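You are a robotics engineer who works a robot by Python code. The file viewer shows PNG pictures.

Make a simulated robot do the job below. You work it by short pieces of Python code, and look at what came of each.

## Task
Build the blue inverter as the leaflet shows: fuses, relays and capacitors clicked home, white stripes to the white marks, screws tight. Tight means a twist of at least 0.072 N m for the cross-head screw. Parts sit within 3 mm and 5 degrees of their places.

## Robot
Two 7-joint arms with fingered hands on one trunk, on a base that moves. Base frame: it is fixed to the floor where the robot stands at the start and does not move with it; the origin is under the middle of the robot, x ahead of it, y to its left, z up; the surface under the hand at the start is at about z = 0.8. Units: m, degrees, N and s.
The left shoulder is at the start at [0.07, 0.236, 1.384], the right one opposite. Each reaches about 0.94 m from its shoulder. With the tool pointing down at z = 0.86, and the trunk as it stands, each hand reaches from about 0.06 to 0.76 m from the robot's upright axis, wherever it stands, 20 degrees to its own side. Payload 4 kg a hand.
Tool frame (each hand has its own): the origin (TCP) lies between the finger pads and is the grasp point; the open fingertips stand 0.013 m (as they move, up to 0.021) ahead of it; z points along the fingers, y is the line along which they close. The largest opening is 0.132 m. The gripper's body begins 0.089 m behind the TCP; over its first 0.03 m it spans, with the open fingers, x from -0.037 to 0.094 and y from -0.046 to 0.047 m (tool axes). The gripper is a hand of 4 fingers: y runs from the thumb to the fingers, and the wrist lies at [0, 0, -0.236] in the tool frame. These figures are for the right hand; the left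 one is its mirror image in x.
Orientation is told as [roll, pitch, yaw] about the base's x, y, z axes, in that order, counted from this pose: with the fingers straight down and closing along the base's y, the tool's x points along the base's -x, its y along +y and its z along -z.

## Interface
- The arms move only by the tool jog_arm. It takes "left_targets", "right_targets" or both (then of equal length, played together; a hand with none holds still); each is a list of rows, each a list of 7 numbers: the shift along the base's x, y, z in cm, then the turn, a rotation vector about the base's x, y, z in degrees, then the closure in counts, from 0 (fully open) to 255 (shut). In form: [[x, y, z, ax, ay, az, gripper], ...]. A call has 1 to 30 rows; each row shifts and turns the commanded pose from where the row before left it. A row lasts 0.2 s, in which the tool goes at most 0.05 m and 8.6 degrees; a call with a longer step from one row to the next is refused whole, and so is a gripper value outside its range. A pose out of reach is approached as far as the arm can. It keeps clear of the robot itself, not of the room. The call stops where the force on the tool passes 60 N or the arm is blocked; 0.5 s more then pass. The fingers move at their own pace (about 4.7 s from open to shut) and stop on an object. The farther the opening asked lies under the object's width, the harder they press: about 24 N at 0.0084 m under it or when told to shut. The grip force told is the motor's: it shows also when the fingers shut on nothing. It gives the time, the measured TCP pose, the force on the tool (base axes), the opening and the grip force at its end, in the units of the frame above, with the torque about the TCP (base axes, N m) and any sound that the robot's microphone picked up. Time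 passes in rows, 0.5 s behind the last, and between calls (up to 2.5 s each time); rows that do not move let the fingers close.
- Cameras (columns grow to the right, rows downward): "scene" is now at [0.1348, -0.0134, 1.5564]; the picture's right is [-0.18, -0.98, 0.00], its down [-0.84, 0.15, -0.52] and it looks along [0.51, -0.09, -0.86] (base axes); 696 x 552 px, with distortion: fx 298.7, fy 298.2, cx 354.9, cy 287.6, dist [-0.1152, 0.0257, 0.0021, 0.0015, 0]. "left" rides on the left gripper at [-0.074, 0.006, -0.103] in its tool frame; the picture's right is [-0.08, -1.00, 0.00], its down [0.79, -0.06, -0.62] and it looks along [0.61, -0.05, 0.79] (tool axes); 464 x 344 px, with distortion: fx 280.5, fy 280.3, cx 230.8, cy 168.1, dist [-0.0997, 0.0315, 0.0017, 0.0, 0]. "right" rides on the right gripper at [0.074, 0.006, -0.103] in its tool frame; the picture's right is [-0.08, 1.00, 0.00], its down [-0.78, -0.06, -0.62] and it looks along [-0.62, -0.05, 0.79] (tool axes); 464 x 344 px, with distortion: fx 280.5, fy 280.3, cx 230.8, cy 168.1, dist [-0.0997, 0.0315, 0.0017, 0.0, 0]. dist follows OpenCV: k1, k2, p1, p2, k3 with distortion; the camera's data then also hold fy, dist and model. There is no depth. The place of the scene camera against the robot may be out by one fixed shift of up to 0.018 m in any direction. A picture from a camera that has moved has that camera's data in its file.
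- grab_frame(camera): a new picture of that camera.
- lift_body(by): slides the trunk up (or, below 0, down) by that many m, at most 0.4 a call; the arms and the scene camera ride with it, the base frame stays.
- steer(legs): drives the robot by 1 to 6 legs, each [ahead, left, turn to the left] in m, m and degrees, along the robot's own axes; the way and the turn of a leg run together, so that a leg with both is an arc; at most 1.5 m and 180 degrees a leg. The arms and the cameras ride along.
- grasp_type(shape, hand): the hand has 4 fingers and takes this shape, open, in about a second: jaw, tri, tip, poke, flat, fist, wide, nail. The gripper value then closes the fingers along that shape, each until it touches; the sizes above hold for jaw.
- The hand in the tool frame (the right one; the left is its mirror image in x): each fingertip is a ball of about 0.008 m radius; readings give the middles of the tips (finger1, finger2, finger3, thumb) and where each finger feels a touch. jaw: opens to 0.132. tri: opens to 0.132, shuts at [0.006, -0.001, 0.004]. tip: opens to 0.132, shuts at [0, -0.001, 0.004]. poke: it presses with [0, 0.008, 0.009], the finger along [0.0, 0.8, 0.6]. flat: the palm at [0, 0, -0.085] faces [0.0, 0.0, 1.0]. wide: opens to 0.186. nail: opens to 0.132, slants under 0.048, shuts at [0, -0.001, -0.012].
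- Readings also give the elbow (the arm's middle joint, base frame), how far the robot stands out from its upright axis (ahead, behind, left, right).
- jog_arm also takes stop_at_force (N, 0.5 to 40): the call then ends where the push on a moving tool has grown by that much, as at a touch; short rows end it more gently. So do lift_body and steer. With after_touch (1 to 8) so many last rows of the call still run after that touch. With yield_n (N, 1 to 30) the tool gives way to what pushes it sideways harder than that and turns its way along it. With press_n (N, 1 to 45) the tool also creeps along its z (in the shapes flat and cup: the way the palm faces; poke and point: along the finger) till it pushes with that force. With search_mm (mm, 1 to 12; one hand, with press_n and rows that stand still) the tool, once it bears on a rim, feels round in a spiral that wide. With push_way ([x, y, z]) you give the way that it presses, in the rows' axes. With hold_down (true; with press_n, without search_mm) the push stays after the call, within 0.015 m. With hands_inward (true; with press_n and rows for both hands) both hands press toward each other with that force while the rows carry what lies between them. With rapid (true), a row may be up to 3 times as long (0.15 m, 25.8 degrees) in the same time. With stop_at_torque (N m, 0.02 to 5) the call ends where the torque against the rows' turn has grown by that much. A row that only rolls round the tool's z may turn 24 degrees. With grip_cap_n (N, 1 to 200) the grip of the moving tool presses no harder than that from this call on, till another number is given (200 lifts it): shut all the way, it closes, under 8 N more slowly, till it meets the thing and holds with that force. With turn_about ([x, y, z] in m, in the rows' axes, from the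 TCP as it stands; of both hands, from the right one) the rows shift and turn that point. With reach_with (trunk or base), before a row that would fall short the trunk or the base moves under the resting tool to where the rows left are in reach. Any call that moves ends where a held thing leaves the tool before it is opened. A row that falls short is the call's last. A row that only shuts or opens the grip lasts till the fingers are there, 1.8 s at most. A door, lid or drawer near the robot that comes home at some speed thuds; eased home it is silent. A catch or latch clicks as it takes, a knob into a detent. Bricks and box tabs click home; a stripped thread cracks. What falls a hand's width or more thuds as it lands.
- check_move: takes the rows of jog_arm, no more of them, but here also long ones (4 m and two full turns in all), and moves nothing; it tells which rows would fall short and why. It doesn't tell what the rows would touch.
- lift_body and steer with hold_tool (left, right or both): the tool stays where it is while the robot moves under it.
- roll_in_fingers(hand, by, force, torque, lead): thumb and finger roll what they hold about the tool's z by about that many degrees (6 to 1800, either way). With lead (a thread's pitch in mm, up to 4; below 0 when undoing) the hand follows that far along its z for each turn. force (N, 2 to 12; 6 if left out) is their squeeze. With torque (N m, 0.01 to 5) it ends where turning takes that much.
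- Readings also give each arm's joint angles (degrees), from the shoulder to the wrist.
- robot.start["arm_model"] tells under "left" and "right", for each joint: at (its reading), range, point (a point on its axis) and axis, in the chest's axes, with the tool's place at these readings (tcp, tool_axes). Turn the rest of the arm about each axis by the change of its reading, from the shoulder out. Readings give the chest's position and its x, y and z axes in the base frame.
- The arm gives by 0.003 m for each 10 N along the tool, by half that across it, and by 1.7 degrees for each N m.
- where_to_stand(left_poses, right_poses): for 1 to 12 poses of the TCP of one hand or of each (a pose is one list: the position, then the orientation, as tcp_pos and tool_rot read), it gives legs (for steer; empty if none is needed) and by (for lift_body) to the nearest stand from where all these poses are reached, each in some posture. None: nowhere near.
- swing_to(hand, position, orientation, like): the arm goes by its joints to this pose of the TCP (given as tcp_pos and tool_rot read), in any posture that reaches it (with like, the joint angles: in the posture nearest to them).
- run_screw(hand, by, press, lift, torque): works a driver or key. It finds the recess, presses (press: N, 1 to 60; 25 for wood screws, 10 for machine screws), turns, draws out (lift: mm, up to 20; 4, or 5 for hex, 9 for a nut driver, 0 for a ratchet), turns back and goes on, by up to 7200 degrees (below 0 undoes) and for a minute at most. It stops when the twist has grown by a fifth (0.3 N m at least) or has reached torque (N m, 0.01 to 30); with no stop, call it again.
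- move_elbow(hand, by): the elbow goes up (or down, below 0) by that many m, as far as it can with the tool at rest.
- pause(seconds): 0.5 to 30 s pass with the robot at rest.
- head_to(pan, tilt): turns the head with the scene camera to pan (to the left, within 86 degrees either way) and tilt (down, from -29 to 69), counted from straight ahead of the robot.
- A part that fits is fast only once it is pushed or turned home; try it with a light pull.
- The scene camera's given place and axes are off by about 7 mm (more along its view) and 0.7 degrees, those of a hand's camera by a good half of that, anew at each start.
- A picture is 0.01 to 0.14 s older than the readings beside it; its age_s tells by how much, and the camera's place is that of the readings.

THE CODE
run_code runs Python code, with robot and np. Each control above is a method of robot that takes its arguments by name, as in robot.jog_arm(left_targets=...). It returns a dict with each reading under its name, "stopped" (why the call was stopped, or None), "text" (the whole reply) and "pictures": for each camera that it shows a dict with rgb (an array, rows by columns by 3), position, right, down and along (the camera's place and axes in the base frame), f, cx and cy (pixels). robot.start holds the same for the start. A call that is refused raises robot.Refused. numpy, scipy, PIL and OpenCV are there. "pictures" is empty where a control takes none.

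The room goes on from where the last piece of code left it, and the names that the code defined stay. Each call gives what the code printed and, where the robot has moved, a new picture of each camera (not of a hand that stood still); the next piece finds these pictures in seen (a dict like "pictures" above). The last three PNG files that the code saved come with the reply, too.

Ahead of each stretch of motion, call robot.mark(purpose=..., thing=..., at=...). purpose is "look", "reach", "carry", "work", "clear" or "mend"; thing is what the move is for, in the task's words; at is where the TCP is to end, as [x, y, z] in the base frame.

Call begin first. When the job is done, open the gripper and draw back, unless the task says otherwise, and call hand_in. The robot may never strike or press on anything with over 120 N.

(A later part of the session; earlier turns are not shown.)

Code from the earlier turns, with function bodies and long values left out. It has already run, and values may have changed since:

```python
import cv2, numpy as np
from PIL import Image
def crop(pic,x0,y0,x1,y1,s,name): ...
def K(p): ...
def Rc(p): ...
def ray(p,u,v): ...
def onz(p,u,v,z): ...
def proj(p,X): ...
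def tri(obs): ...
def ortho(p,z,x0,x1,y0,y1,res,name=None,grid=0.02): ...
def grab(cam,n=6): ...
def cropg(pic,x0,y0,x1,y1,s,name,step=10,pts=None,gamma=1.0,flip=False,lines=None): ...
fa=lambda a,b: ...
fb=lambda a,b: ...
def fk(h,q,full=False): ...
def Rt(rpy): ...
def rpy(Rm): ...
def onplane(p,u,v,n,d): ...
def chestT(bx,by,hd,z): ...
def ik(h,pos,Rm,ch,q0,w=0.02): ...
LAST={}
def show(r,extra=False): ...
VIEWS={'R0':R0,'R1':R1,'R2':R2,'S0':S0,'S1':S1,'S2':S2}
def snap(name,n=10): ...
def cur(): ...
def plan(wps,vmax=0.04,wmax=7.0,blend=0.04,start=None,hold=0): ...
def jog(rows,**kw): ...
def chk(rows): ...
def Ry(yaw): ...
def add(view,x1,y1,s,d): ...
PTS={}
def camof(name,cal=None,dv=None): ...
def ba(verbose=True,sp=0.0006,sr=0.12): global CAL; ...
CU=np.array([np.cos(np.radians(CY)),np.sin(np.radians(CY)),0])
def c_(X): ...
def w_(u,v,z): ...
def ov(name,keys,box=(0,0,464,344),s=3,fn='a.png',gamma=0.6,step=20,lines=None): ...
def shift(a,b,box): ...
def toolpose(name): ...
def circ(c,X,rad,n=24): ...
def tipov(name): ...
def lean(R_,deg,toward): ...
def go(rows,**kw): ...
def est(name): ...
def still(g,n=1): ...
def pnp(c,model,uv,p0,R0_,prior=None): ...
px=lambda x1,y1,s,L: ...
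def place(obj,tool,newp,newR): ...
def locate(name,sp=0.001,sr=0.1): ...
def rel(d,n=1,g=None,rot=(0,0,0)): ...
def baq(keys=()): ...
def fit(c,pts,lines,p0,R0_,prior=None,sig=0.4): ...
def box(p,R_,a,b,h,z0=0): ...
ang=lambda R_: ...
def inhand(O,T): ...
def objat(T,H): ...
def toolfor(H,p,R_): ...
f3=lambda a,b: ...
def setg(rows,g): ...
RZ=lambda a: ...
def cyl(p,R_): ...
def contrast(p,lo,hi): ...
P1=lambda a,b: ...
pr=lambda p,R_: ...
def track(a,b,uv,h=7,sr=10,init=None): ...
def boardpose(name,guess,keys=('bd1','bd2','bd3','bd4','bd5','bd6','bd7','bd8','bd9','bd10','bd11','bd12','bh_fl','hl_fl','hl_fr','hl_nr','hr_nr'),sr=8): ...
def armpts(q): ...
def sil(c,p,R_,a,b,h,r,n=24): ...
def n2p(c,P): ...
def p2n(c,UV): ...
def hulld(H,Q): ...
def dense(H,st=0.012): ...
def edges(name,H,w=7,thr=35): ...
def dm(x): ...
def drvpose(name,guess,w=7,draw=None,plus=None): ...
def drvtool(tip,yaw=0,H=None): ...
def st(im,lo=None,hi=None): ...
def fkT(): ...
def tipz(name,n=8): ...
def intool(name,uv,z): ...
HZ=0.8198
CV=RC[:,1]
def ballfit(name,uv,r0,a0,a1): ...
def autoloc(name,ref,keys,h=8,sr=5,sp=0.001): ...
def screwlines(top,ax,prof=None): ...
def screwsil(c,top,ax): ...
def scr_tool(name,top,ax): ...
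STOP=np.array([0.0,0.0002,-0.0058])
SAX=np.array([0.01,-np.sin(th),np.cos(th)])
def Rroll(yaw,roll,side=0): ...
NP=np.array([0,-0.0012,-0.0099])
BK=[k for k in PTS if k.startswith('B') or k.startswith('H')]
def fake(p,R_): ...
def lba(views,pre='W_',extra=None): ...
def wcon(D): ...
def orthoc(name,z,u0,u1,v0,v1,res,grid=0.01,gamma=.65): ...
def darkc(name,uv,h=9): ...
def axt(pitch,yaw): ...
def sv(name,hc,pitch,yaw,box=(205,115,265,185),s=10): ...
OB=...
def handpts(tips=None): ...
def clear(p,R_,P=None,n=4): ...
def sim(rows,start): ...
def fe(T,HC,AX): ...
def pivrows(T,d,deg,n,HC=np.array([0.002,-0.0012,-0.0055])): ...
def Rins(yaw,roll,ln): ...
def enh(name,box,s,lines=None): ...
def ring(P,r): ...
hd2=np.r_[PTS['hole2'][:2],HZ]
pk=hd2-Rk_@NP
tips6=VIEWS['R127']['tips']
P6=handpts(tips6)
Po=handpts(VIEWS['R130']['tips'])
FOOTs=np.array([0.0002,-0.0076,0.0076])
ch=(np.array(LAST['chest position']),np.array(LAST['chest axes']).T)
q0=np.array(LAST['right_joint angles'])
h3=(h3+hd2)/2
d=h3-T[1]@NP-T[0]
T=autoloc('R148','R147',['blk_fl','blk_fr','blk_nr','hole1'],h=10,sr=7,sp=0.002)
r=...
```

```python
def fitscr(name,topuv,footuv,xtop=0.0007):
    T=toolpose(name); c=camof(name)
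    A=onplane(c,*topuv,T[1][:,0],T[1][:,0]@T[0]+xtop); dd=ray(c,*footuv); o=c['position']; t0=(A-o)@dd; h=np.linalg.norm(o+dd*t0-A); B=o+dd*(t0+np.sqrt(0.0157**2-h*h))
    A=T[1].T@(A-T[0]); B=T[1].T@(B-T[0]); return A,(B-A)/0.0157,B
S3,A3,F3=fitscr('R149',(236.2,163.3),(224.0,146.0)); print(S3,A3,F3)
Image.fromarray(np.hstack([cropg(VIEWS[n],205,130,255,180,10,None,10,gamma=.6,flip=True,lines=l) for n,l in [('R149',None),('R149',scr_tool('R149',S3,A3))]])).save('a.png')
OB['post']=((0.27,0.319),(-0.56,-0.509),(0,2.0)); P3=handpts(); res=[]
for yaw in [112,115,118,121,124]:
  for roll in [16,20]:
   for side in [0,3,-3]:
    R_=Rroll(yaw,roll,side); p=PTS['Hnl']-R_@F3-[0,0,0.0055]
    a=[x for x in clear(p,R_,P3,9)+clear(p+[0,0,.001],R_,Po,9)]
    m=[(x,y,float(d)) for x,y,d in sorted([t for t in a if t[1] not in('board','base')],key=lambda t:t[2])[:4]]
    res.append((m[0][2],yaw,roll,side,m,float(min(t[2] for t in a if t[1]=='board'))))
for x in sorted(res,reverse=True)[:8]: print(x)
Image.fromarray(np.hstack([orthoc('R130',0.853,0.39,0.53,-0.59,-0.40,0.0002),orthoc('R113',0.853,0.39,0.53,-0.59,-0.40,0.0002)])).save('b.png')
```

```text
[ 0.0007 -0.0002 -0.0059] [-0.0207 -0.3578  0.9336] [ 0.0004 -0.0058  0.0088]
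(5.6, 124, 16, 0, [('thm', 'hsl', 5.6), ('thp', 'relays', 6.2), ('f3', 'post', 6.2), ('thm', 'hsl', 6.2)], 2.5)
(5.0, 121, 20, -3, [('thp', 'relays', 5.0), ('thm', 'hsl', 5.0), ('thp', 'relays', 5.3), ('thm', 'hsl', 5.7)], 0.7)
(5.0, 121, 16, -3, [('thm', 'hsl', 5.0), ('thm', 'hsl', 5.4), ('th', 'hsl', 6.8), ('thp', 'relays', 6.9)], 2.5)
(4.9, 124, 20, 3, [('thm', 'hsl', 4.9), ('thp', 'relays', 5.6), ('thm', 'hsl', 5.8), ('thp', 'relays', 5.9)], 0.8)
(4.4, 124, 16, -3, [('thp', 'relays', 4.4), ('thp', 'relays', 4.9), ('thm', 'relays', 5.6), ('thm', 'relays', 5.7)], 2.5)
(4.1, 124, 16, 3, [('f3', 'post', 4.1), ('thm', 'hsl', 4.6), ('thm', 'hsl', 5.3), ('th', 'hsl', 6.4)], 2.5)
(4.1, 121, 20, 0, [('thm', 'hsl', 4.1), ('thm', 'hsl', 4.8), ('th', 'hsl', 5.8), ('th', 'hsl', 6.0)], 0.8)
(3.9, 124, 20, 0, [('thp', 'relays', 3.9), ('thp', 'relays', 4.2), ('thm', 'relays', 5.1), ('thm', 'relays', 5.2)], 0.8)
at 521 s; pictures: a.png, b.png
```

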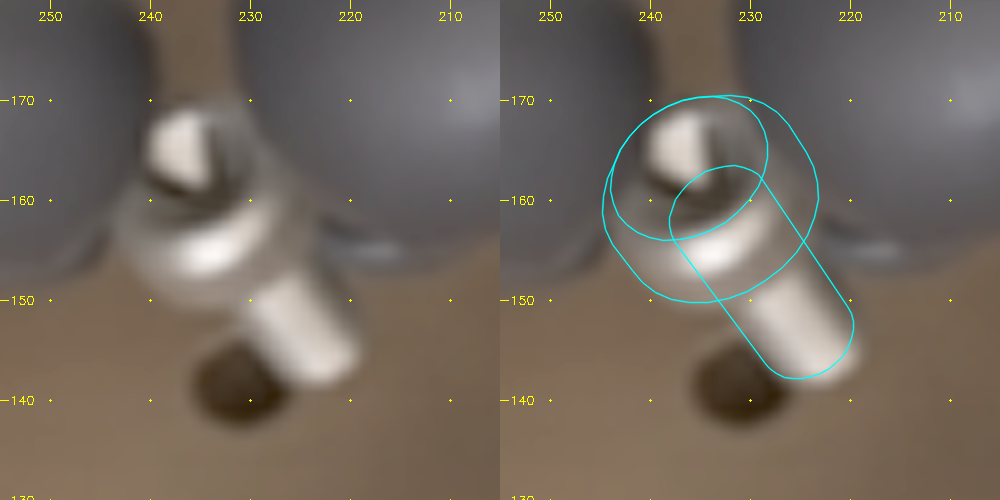

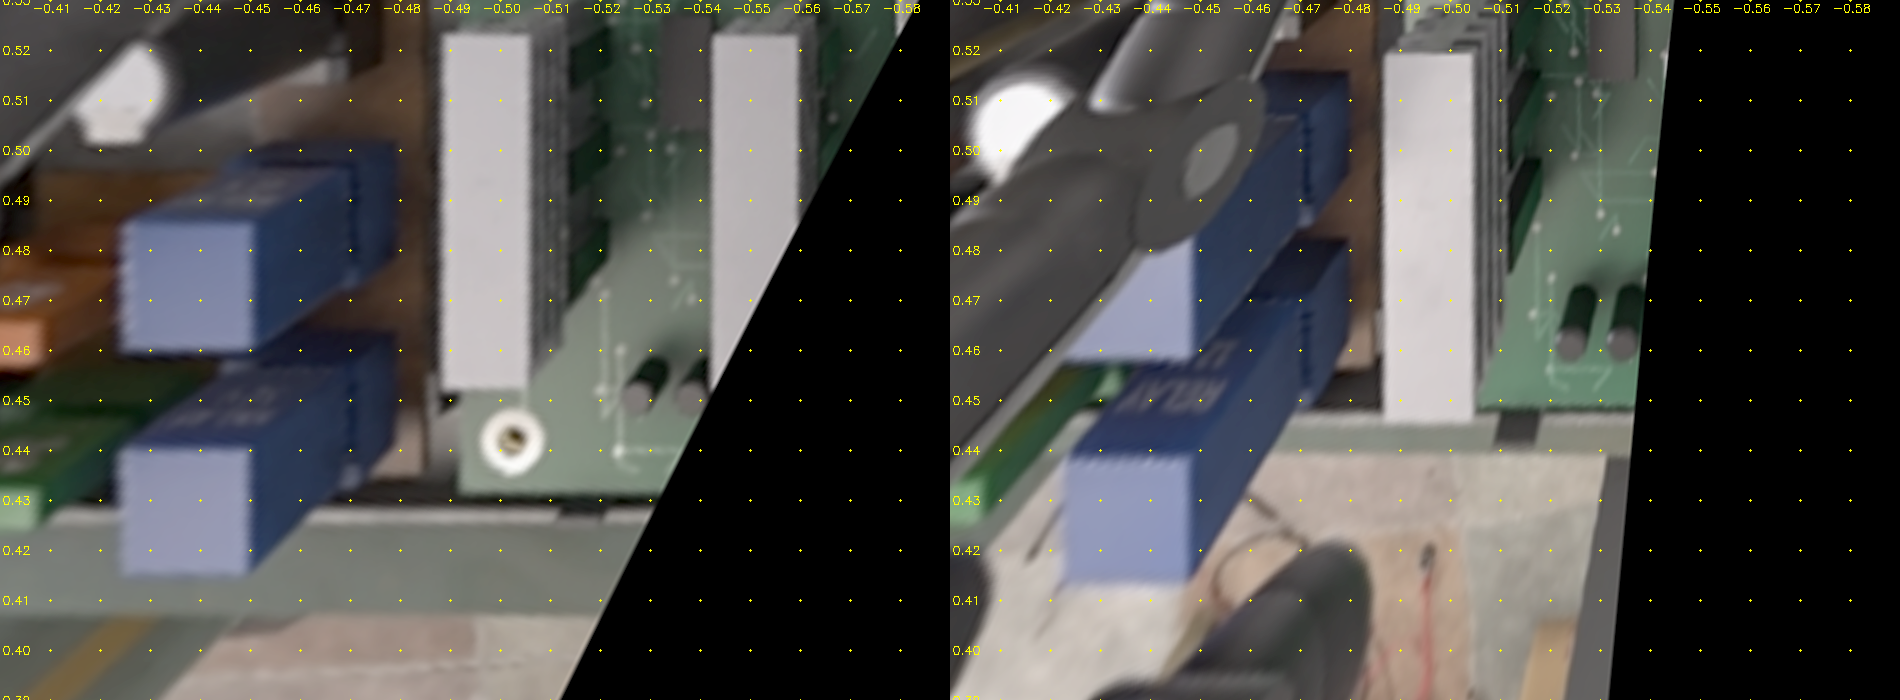

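```python
S3,A3,F3=fitscr('R149',(236.0,163.0),(223.6,145.7)); OB['relays']=((0.415,0.486),(-0.4505,-0.424),(0.8,0.854)); OB['handle']=((0.50,0.54),(-0.21,-0.09),(0.8,0.915))
Rnl=Rroll(121,19,-2); pnl=PTS['Hnl']-Rnl@F3; T=est('R149')
rows=plan([(T[0]+[0,0,0.025],Rroll(-36,7),None),(w_(0.69,-0.35,0.935),Rroll(15,10),None),(w_(0.50,-0.46,0.945),Rroll(100,17),None),(pnl+[0,0,0.095]+0.012*CU,Rnl,None),(pnl+[0,0,0.05]+0.003*CU,Rnl,None)],vmax=0.02,wmax=6,blend=0.04,start=T)
print(len(rows),sorted([(float(clear(p,R_,n=1)[0][2]),clear(p,R_,n=1)[0][:2]) for p,R_ in sim(rows,T)])[:5]); chk(rows)
```

```text
32 [(18.4, ('f1', 'post')), (19.4, ('f1', 'post')), (21.1, ('thm', 'leaflet')), (22.3, ('f1', 'post')), (26.3, ('th', 'leaflet'))]
32 rows: every row is in reach
right fingertips at the last pose, as now bent (base frame): [[0.479, -0.418, 0.941], [0.538, -0.357, 0.918], [0.457, -0.378, 0.938], [0.555, -0.347, 0.914]]
at 521 s; pictures: scene
```

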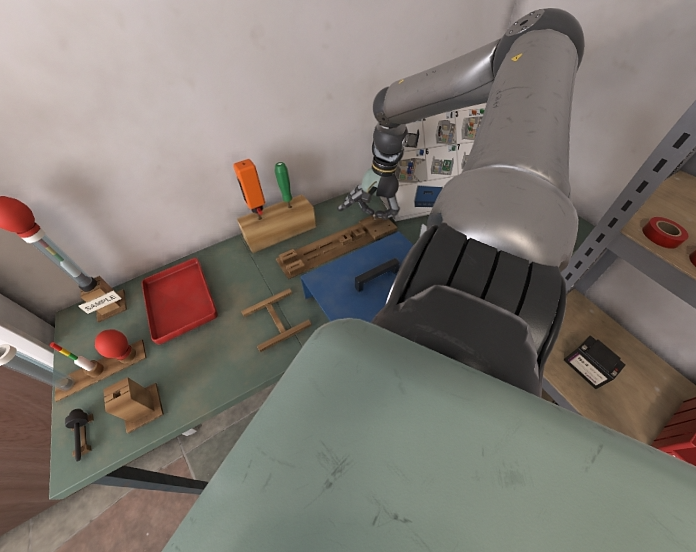

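```python
rows=plan([(T[0]+[0,0,0.025],Rroll(-36,7),None),(w_(0.69,-0.35,0.935),Rroll(10,10),None),(w_(0.50,-0.46,0.94),Rroll(98,17),None),(pnl+[0,0,0.09]+0.012*CU,Rnl,None),(pnl+[0,0,0.05]+0.003*CU,Rnl,None)],vmax=0.021,wmax=6.5,blend=0.04,start=T)
print(len(rows)); r=go(rows)
snap('R150'); ov('R150',BK,(100,0,380,200),5,fn='a.png')
Image.fromarray(np.hstack([cropg(VIEWS[n],205,130,255,180,10,None,10,gamma=.6,flip=True,lines=l) for n,l in [('R149',None),('R150',None),('R150',scr_tool('R150',S3,A3))]])).save('b.png')
```

```text
30
t 528.0 stop None | tcp [0.5367, -0.3547, 0.888] [19.3, 2.2, 121.2] F [0.9, -0.8, -0.1] T [-0.01, -0.02, 0.0] open 0.0004 gf 5.7
   q [-20.3, 137.3, -87.7, 106.9, -0.5, 33.0, -74.9] elbow [0.514, -0.0985, 1.3908] v -0.226 chest [0.0592, 0.1447, 1.1704]
   >> right_touch: [-, [0.002, 0.0014, -0.0026], -, [0.0009, -0.005, -0.0071]]
   >> right joints allow a turn about the tool's z of: [270.0, -110.0]
   >> stops so far: 1
at 528 s; pictures: scene, right, a.png, b.png
```

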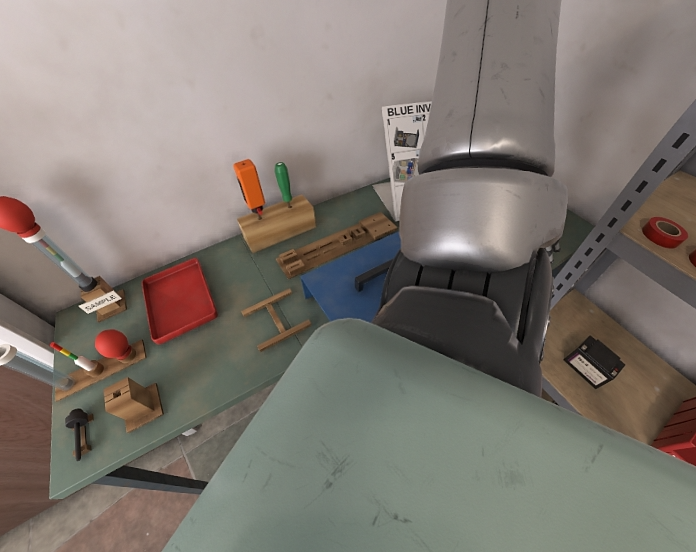

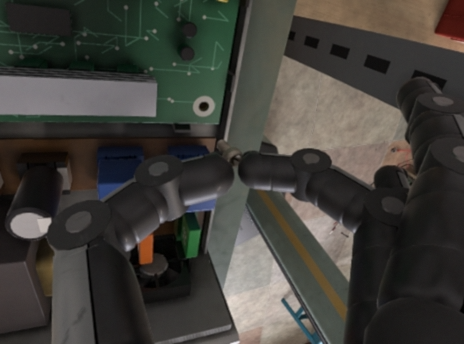

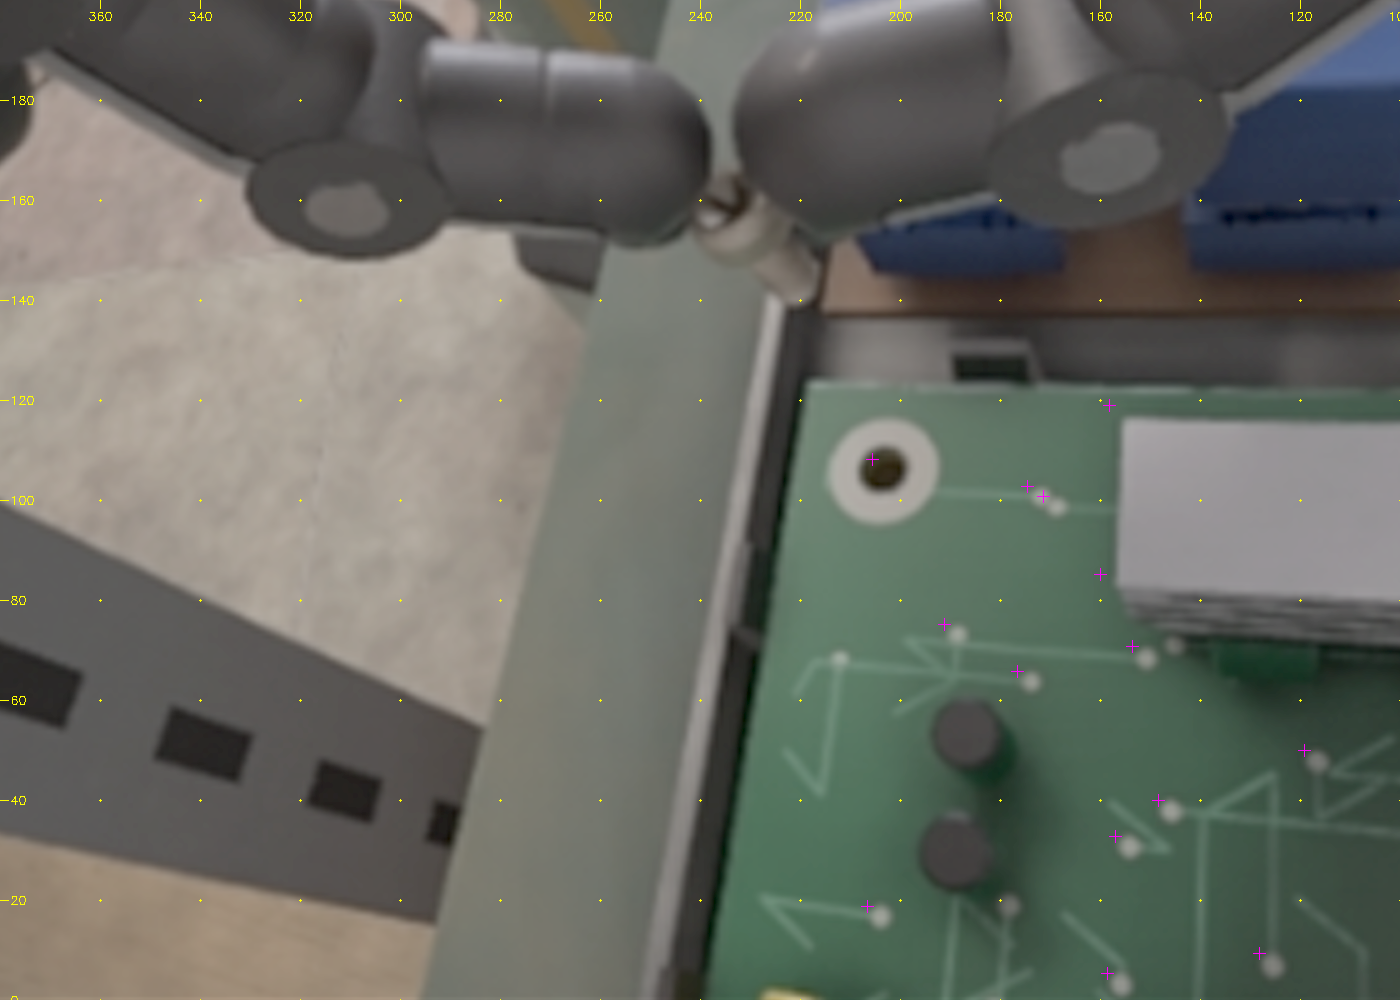

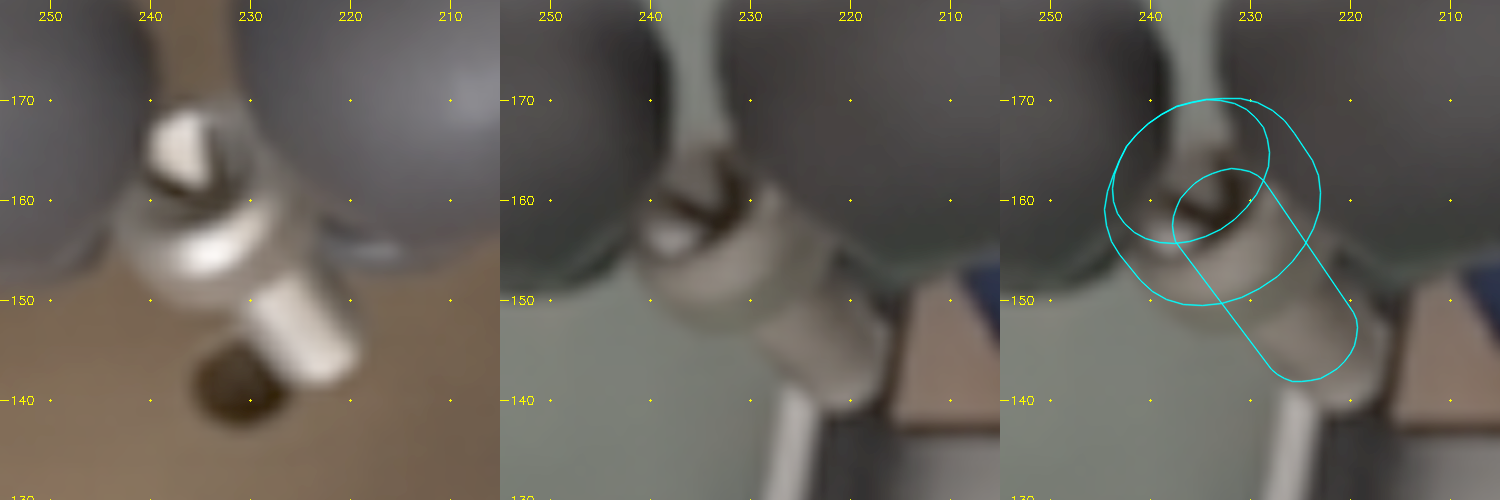

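```python
add('R150',380,200,5,{'Hnl':(883,470),'Bbd11':(958,635),'Bbd3':(1031,682),'Bbd9':(1146,658),'Bbd4':(1171,811),'Bbd5':(1130,847),'Bbd12':(881,917),'Bbd10':(1318,762),'Bbd7':(1273,966),'Bbd2':(1042,497),'Bbd1':(1057,507),'Bhl_nl':(1122,418)})
T=locate('R150',sp=0.002)
S3,A3,F3=fitscr('R150',(235.3,160.3),(221.5,143.4)); print(S3,A3,F3)
Rnl=Rroll(121,21,-2); pnl=PTS['Hnl']-Rnl@F3; print(clear(pnl-[0,0,0.006],Rnl,n=6)); print(clear(pnl-[0,0,0.005],Rnl,Po,n=6))
rows=plan([(pnl+[0,0,0.03],Rnl,None),(pnl+[0,0,0.004],Rnl,None)],vmax=0.006,wmax=2,blend=0.01,start=T)
r=go(rows,stop_at_force=2.5)
snap('R151'); ov('R151',BK,(100,0,380,200),5,fn='a.png')
Image.fromarray(np.hstack([cropg(VIEWS[n],200,120,255,175,10,None,10,gamma=.6,flip=True,lines=l) for n,l in [('R150',None),('R151',None),('R151',scr_tool('R151',S3,A3))]])).save('b.png')
```

```text
R150 located [-1.4  0.4  1.3] [0.   0.05 0.01] rms 0.20 vs tcp reading [1.1 0.3 0.9]
[ 0.0007 -0.0006 -0.0037] [ 0.002  -0.4122  0.9111] [ 0.0007 -0.0071  0.0106]
[('thm', 'board', np.float64(2.1)), ('th', 'board', np.float64(4.0)), ('thp', 'relays', np.float64(4.6)), ('thm', 'hsl', np.float64(5.0)), ('thm', 'relays', np.float64(6.0)), ('th', 'hsl', np.float64(7.0))]
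[('thm', 'board', np.float64(1.8)), ('th', 'board', np.float64(2.8)), ('thp', 'relays', np.float64(4.9)), ('thm', 'relays', np.float64(5.7)), ('thm', 'hsl', np.float64(5.7)), ('th', 'hsl', np.float64(6.8))]
t 530.5 stop None | tcp [0.5345, -0.3576, 0.8423] [20.9, 2.1, 120.8] F [-0.3, -0.7, -0.6] T [0.04, -0.01, 0.0] open 0.0004 gf 5.8
   q [-23.7, 131.0, -84.0, 104.6, -1.3, 29.5, -72.6] elbow [0.5344, -0.1138, 1.358] v -0.246 chest [0.0584, 0.1448, 1.1717]
   >> right_touch: [-, [0.0016, 0.0014, -0.0035], -, [0.0004, -0.0052, -0.0067]]
   >> right joints allow a turn about the tool's z of: [270.0, -120.0]
   >> stops so far: 1
at 530 s; pictures: scene, right, a.png, b.png
```

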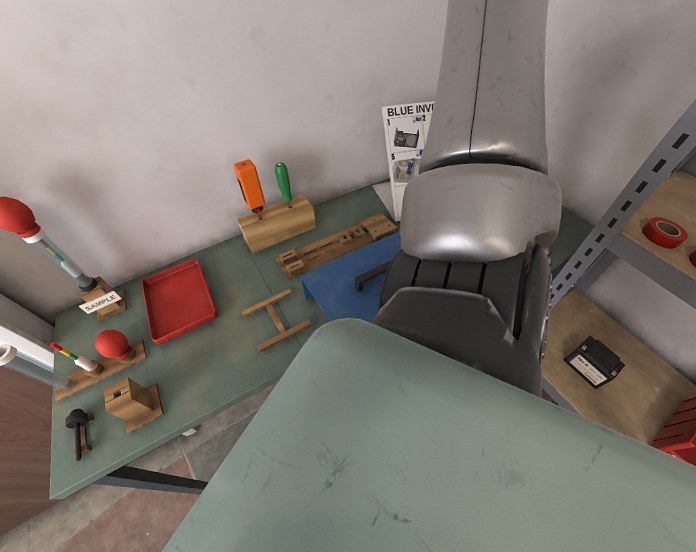

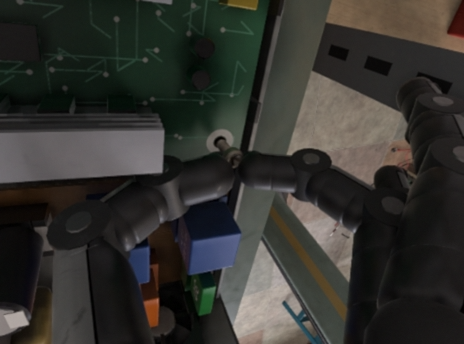

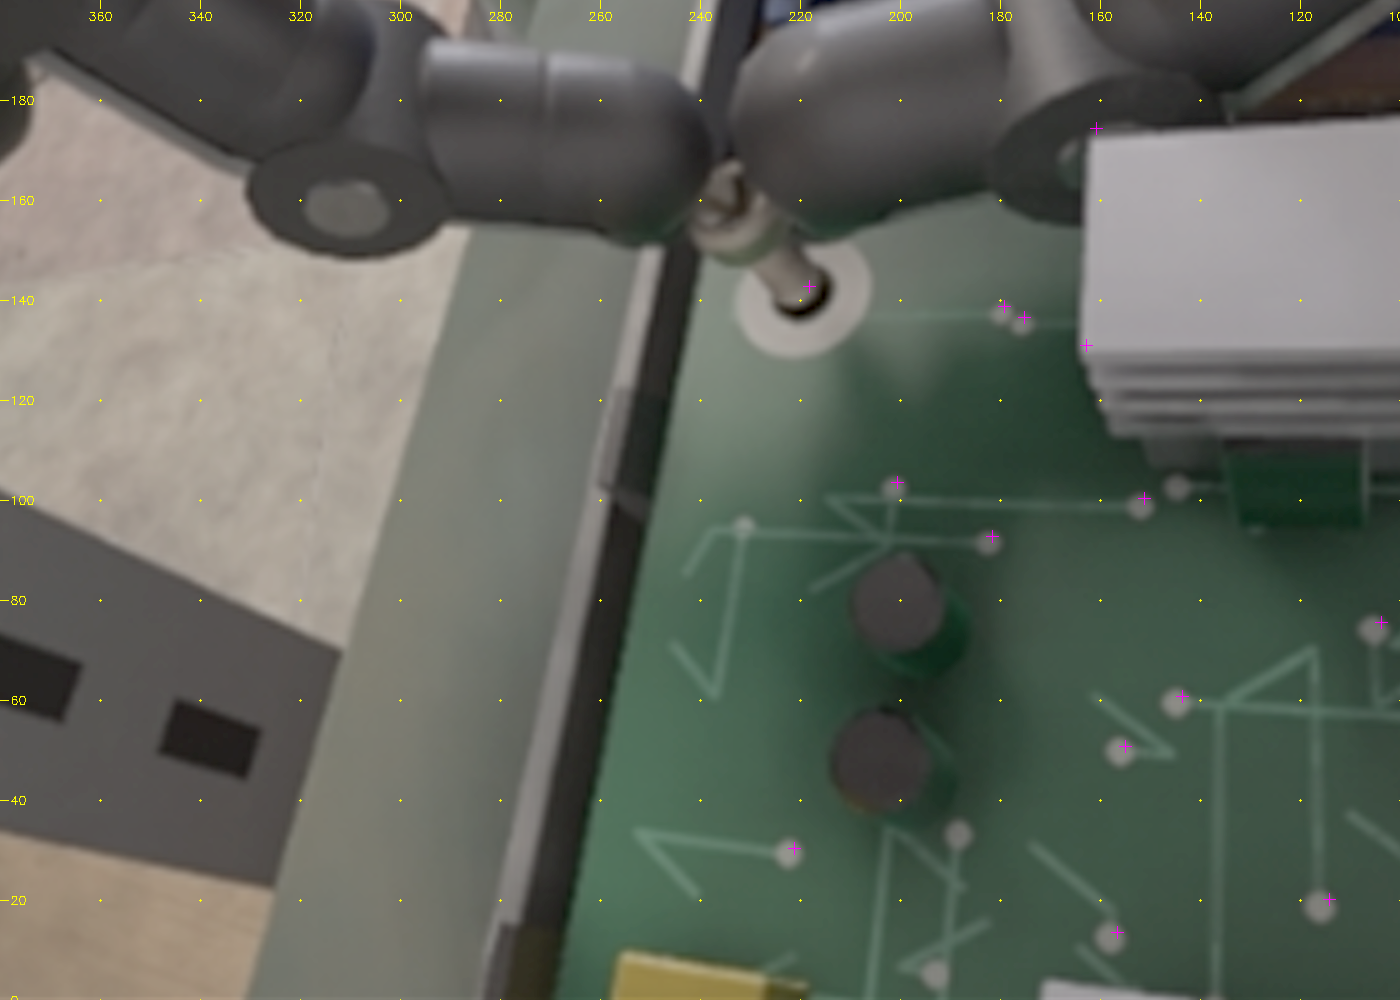

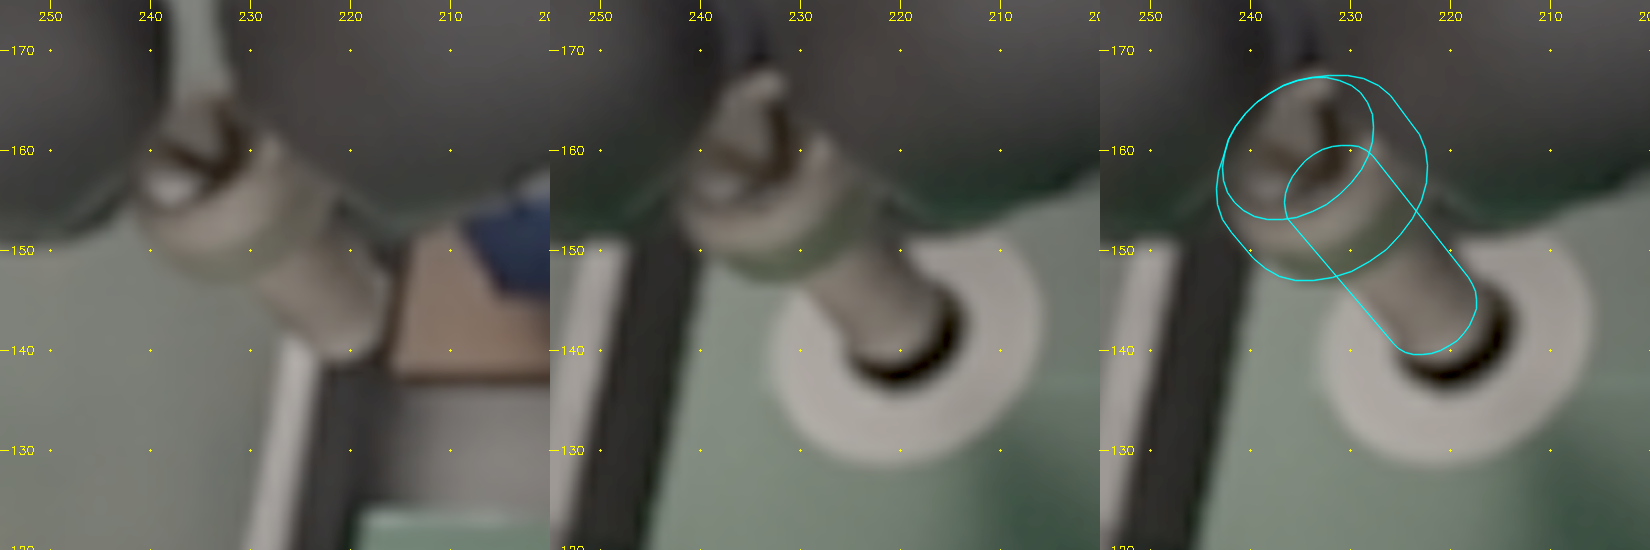

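```python
add('R151',380,200,5,{'Bbd11':(893,489),'Bbd3':(988,543),'Bbd9':(1140,505),'Bbd4':(1176,703),'Bbd5':(1120,752),'Bbd12':(789,853),'Bbd10':(1373,629),'Bbd7':(1320,906),'Bbd2':(1000,312),'Bbd1':(1021,324),'Bhl_nl':(1088,136),'Bbd6':(1110,938)})
T=locate('R151',sp=0.002); S3,A3,F3=fitscr('R151',(235.3,160.3),(221.3,143.1))
d=PTS['Hnl']-(T[0]+T[1]@F3); print(c_(d),proj(camof('R151'),PTS['Hnl']))
```

```text
R151 located [0.5 0.6 0.4] [0.   0.04 0.04] rms 0.18 vs tcp reading [0.4 1.2 0.5]
[-0.0003  0.0011 -0.0038] [[219.0114 141.4982]]
at 530 s; pictures: none, as the robot has not moved
```

```python
r=jog(rel(0.0009*CV-0.0002*CU+[0,0,-0.0027],4),stop_at_force=2)
KN=['Bbd11','Bbd3','Bbd9','Bbd4','Bbd5','Bbd12','Bbd10','Bbd7','Bbd6']
snap('R152'); T=autoloc('R152','R151',KN); d=PTS['Hnl']-(T[0]+T[1]@F3); print(c_(d),proj(camof('R152'),PTS['Hnl']))
Image.fromarray(np.hstack([cropg(VIEWS[n],200,120,255,175,10,None,10,gamma=.6,flip=True,lines=l) for n,l in [('R152',None),('R152',scr_tool('R152',S3,A3))]])).save('b.png')
```

```text
t 531.7 stop None | tcp [0.5343, -0.3571, 0.8389] [20.7, 1.9, 120.9] F [1.1, 0.3, -0.6] T [0.01, -0.03, 0.01] open 0.0004 gf 5.7
   q [-23.8, 130.6, -83.6, 104.5, -1.5, 29.2, -72.5] elbow [0.5346, -0.1136, 1.3543] v -0.246 chest [0.0583, 0.1448, 1.1717]
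   >> right_touch: [-, [0.0019, 0.0014, -0.0029], -, [0.0013, -0.0049, -0.007]]
   >> right joints allow a turn about the tool's z of: [270.0, -120.0]
   >> stops so far: 1
R152 located [-0.1  0.6  0.3] [0.02 0.   0.05] rms 0.16 vs tcp reading [1.  1.4 1.1]
[-0.0008  0.0006 -0.001 ] [[222.087  143.1299]]
at 532 s; pictures: scene, right, b.png
```

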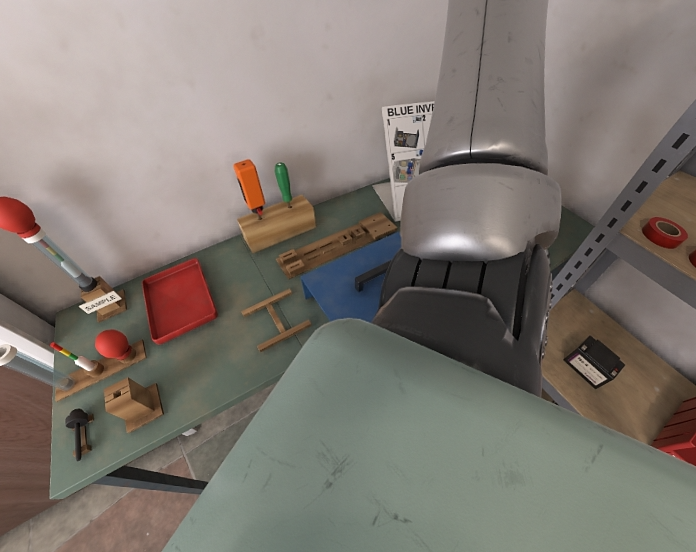

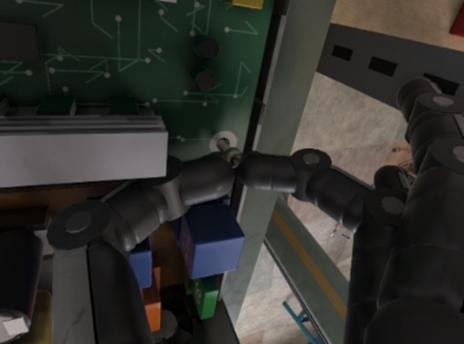

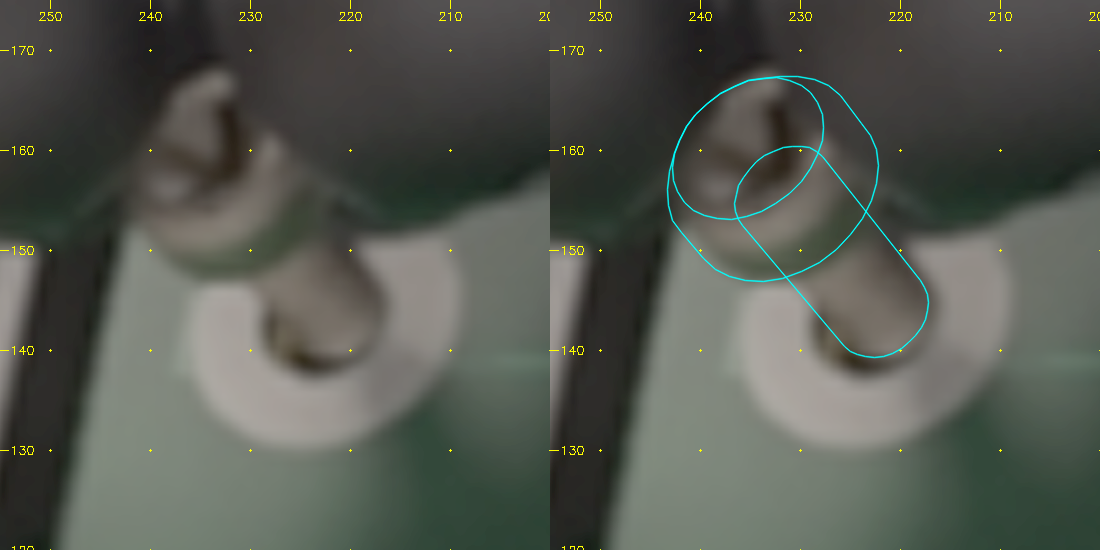

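```python
r=jog(rel(0.0005*CV-0.0010*CU+[0,0,-0.0002],2)+rel([0,0,-0.0065],8),stop_at_force=2)
snap('R153'); T=autoloc('R153','R152',KN); d=PTS['Hnl']-(T[0]+T[1]@F3); print(c_(d),proj(camof('R153'),PTS['Hnl']))
Image.fromarray(np.hstack([cropg(VIEWS[n],200,120,255,175,10,None,10,gamma=.6,flip=True,lines=l) for n,l in [('R153',None),('R153',scr_tool('R153',S3,A3))]])).save('b.png')
```

```text
t 533.9 stop stopped in row 8 (right hand): the force on the tool changed by as much as was asked; the commanded pose now lies on the row's line, as far along as the tool got | tcp [0.534, -0.3545, 0.8356] [20.7, 1.9, 120.9] F [0.5, -0.4, 0.3] T [-0.03, 0.03, 0.01] open 0.0005 gf 5.7
   q [-23.9, 130.4, -83.3, 104.7, -1.7, 28.7, -72.4] elbow [0.5343, -0.1129, 1.3583] v -0.245 chest [0.0583, 0.1448, 1.1717]
   >> right_touch: [-, [0.0022, 0.0033, -0.0022], -, [0.0024, -0.0058, -0.0069]]
   >> right joints allow a turn about the tool's z of: [270.0, -120.0]
   >> stops so far: 1
   >> stopped in row 8 (right hand): the force on the tool changed by as much as was asked; the commanded pose now lies on the row's line, as far along as the tool got
R153 located [ 0.1 -0.6  0.1] [-0.01  0.    0.05] rms 0.18 vs tcp reading [0.3 0.3 1.3]
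[-0.0003 -0.0012  0.0021] [[223.7488 142.9514]]
at 534 s; pictures: scene, right, b.png
```

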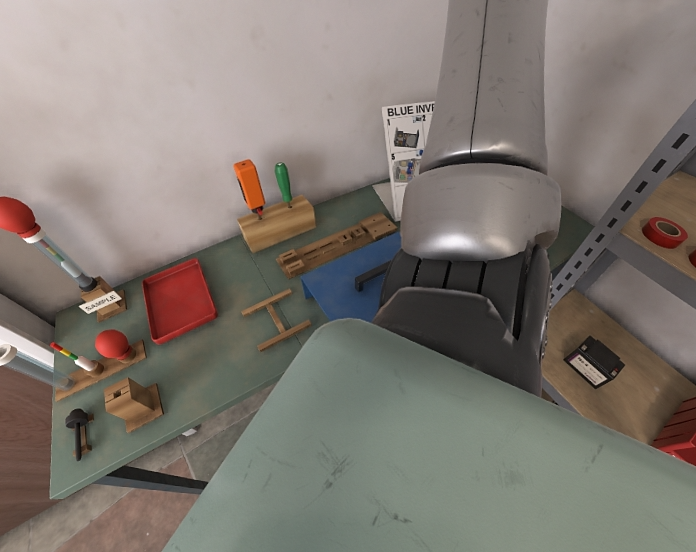

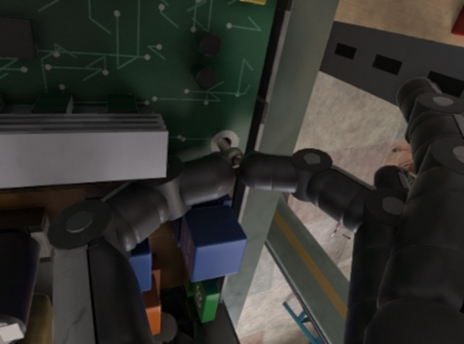

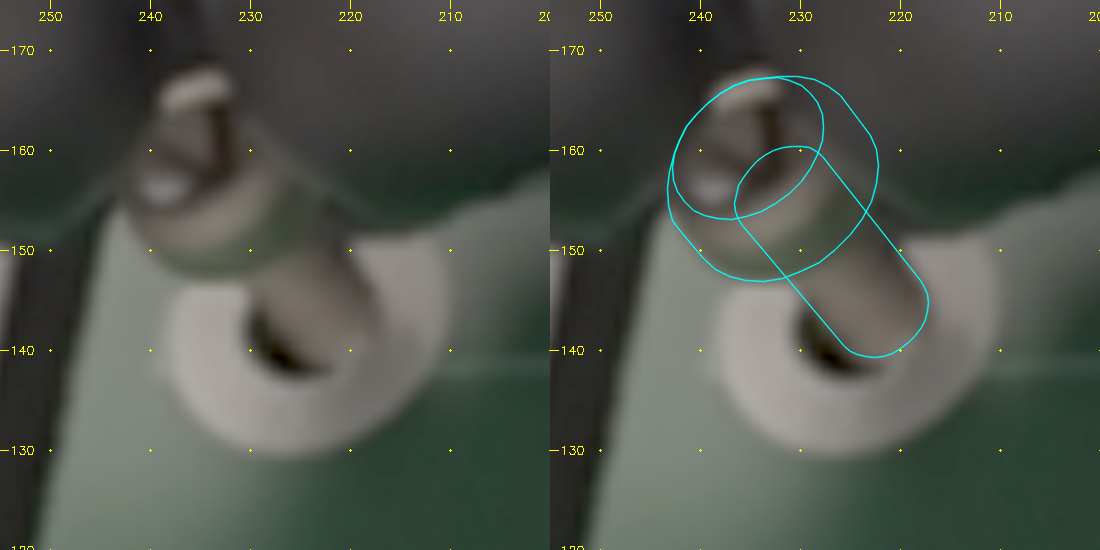

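```python
c=camof('R153'); f_=onz(c,221.5,143.0,0.8270); h_=onz(c,224.1,142.7,0.8268); d=(h_-f_)*[1,1,0]; print(c_(d)); F3=T[1].T@(f_-T[0]); print(F3)
r=jog(rel(d*0.3+[0,0,0.0012],2)+rel(d*0.8,3))
snap('R154'); T=autoloc('R154','R153',KN); d=PTS['Hnl']-(T[0]+T[1]@F3); print(c_(d),proj(camof('R154'),PTS['Hnl']))
Image.fromarray(np.hstack([cropg(VIEWS[n],200,120,255,175,10,None,10,gamma=.6,flip=True,lines=l) for n,l in [('R154',None),('R154',scr_tool('R154',S3,A3))]])).save('b.png')
```

```text
[-0.0014 -0.     -0.    ]
[ 0.0026 -0.0068  0.0081]
t 535.6 stop None | tcp [0.5324, -0.3556, 0.8372] [20.7, 1.9, 120.9] F [-0.6, 0.0, 0.3] T [0.03, 0.01, 0.01] open 0.0004 gf 5.7
   q [-23.7, 130.4, -83.7, 104.9, -1.5, 28.6, -72.6] elbow [0.5347, -0.1188, 1.3546] v -0.251 chest [0.0583, 0.1448, 1.1717]
   >> right_touch: [-, [0.0025, 0.0029, -0.0032], -, [0.001, -0.0051, -0.0063]]
   >> right joints allow a turn about the tool's z of: [270.0, -120.0]
   >> stops so far: 1
R154 located [-0.1 -0.6 -0.2] [-0.01  0.    0.03] rms 0.17 vs tcp reading [0.2 0.2 0.2]
[ 0.0007  0.0009 -0.0009] [[219.1522 143.8592]]
at 536 s; pictures: scene, b.png
```

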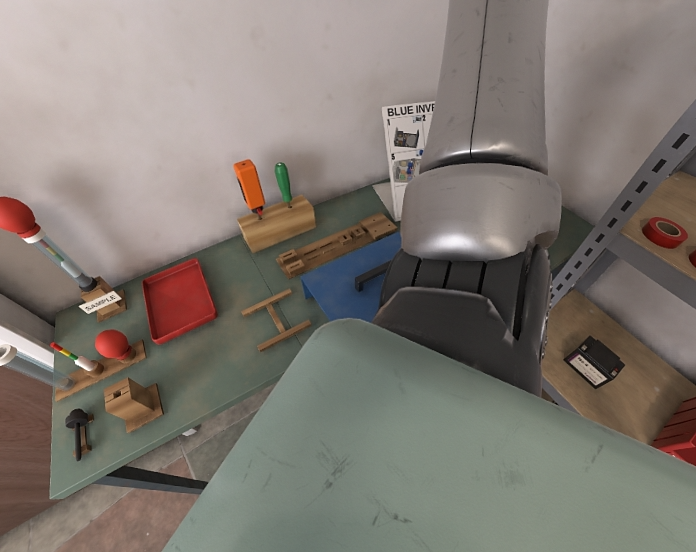

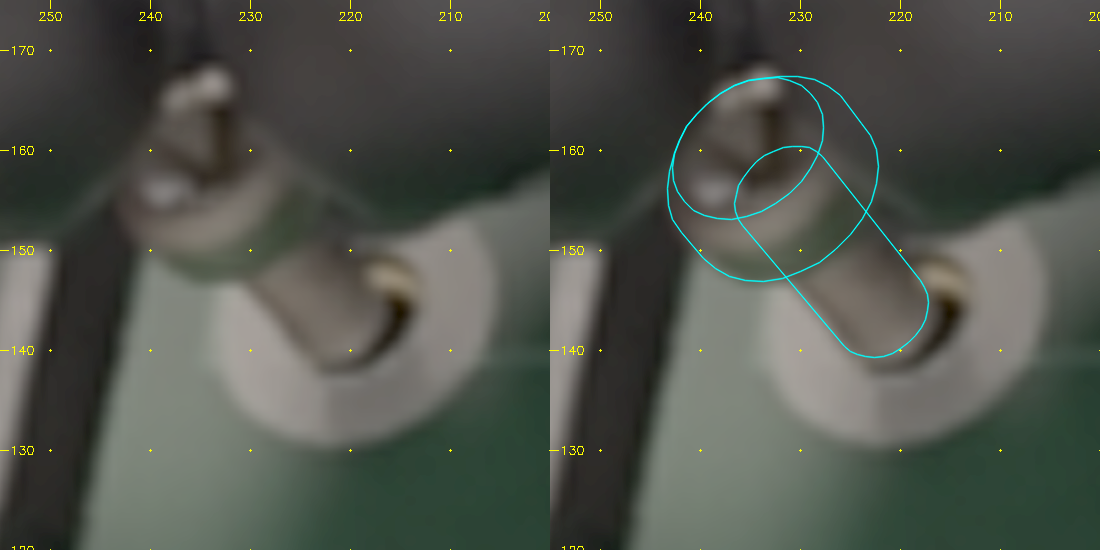

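```python
def look(n,prev):
    global T
    snap(n); T=autoloc(n,prev,KN); d=PTS['Hnl']-(T[0]+T[1]@F3); print(c_(d),proj(camof(n),PTS['Hnl']))
    Image.fromarray(np.hstack([cropg(VIEWS[m],200,120,255,175,10,None,10,gamma=.6,flip=True,lines=l) for m,l in [(n,None),(n,scr_tool(n,S3,A3))]])).save('b.png')
r=jog(rel(0.0003*CV+0.0003*CU+[0,0,-0.0005],1)+rel([0,0,-0.002],4),stop_at_force=2)
look('R155','R154')
```

```text
t 537.1 stop None | tcp [0.5322, -0.356, 0.834] [20.7, 1.9, 120.9] F [-0.5, 0.2, -0.1] T [-0.02, 0.01, -0.01] open 0.0004 gf 6.2
   q [-23.9, 130.1, -83.4, 104.8, -1.7, 28.4, -72.4] elbow [0.5333, -0.1151, 1.3516] v -0.247 chest [0.0583, 0.1449, 1.1717]
   >> right_touch: [-, [0.0027, 0.0036, -0.0031], -, [0.001, -0.0046, -0.0071]]
   >> right joints allow a turn about the tool's z of: [270.0, -120.0]
   >> stops so far: 1
R155 located [-0.9  0.3  0.9] [0.01 0.02 0.09] rms 0.22 vs tcp reading [0.9 1.4 0.8]
[0.     0.0003 0.0016] [[222.555  145.1208]]
at 537 s; pictures: scene, b.png
```

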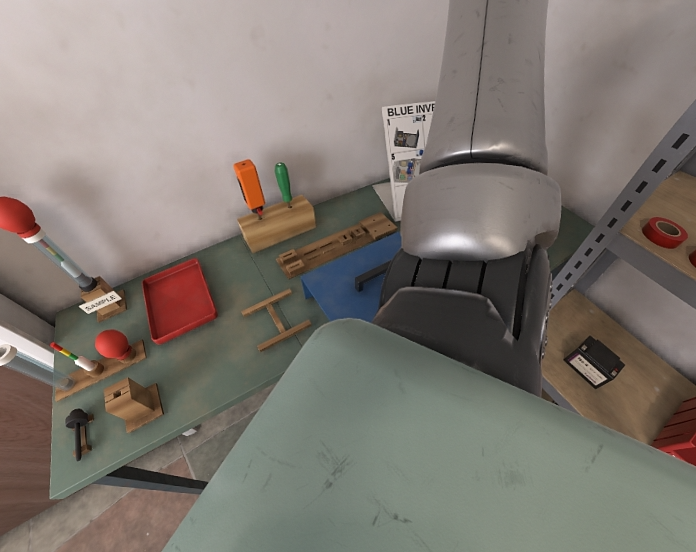

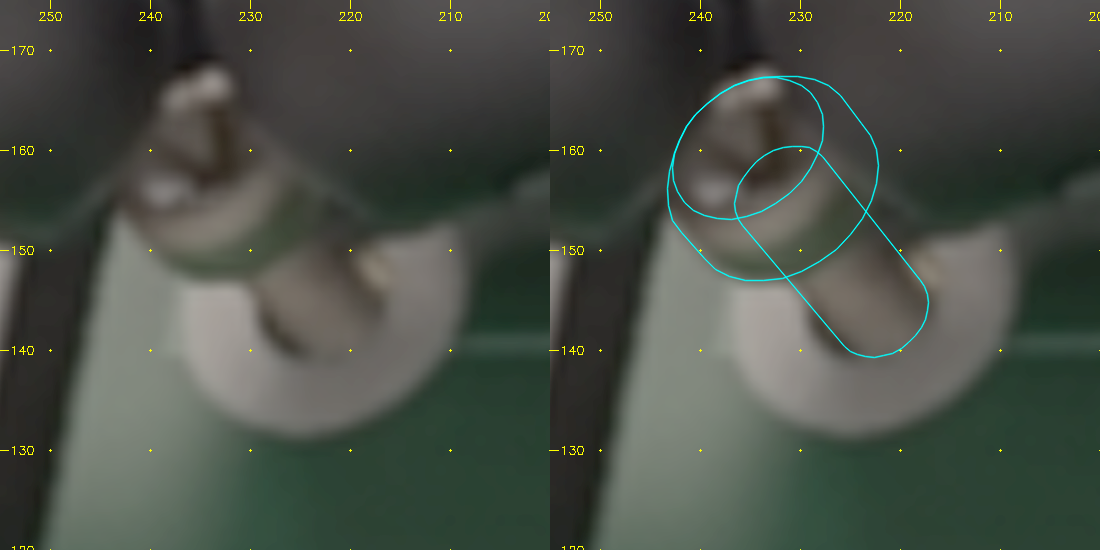

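```python
r=jog(rel([0,0,-0.004],5),stop_at_force=2.2)
look('R156','R155')
```

```text
t 538.9 stop stopped in row 5 (right hand): the force on the tool changed by as much as was asked; the commanded pose now lies on the row's line, as far along as the tool got | tcp [0.5329, -0.3561, 0.8299] [20.6, 1.9, 120.9] F [0.2, 0.5, 1.8] T [0.02, -0.07, -0.03] open 0.0004 gf 5.8
   q [-23.8, 129.5, -83.3, 104.4, -1.7, 28.1, -72.4] elbow [0.5361, -0.1163, 1.352] v -0.249 chest [0.0583, 0.145, 1.1717]
   >> right_touch: [-, [0.0028, 0.0035, -0.0026], -, [0.0005, -0.0058, -0.0068]]
   >> right joints allow a turn about the tool's z of: [270.0, -120.0]
   >> stops so far: 1
   >> stopped in row 5 (right hand): the force on the tool changed by as much as was asked; the commanded pose now lies on the row's line, as far along as the tool got
R156 located [-0.3 -1.1  1.6] [-0.01  0.02  0.06] rms 0.21 vs tcp reading [0.3 0.6 1.3]
[0.0001 0.0011 0.0053] [[224.6466 150.506 ]]
at 539 s; pictures: scene, right, b.png
```

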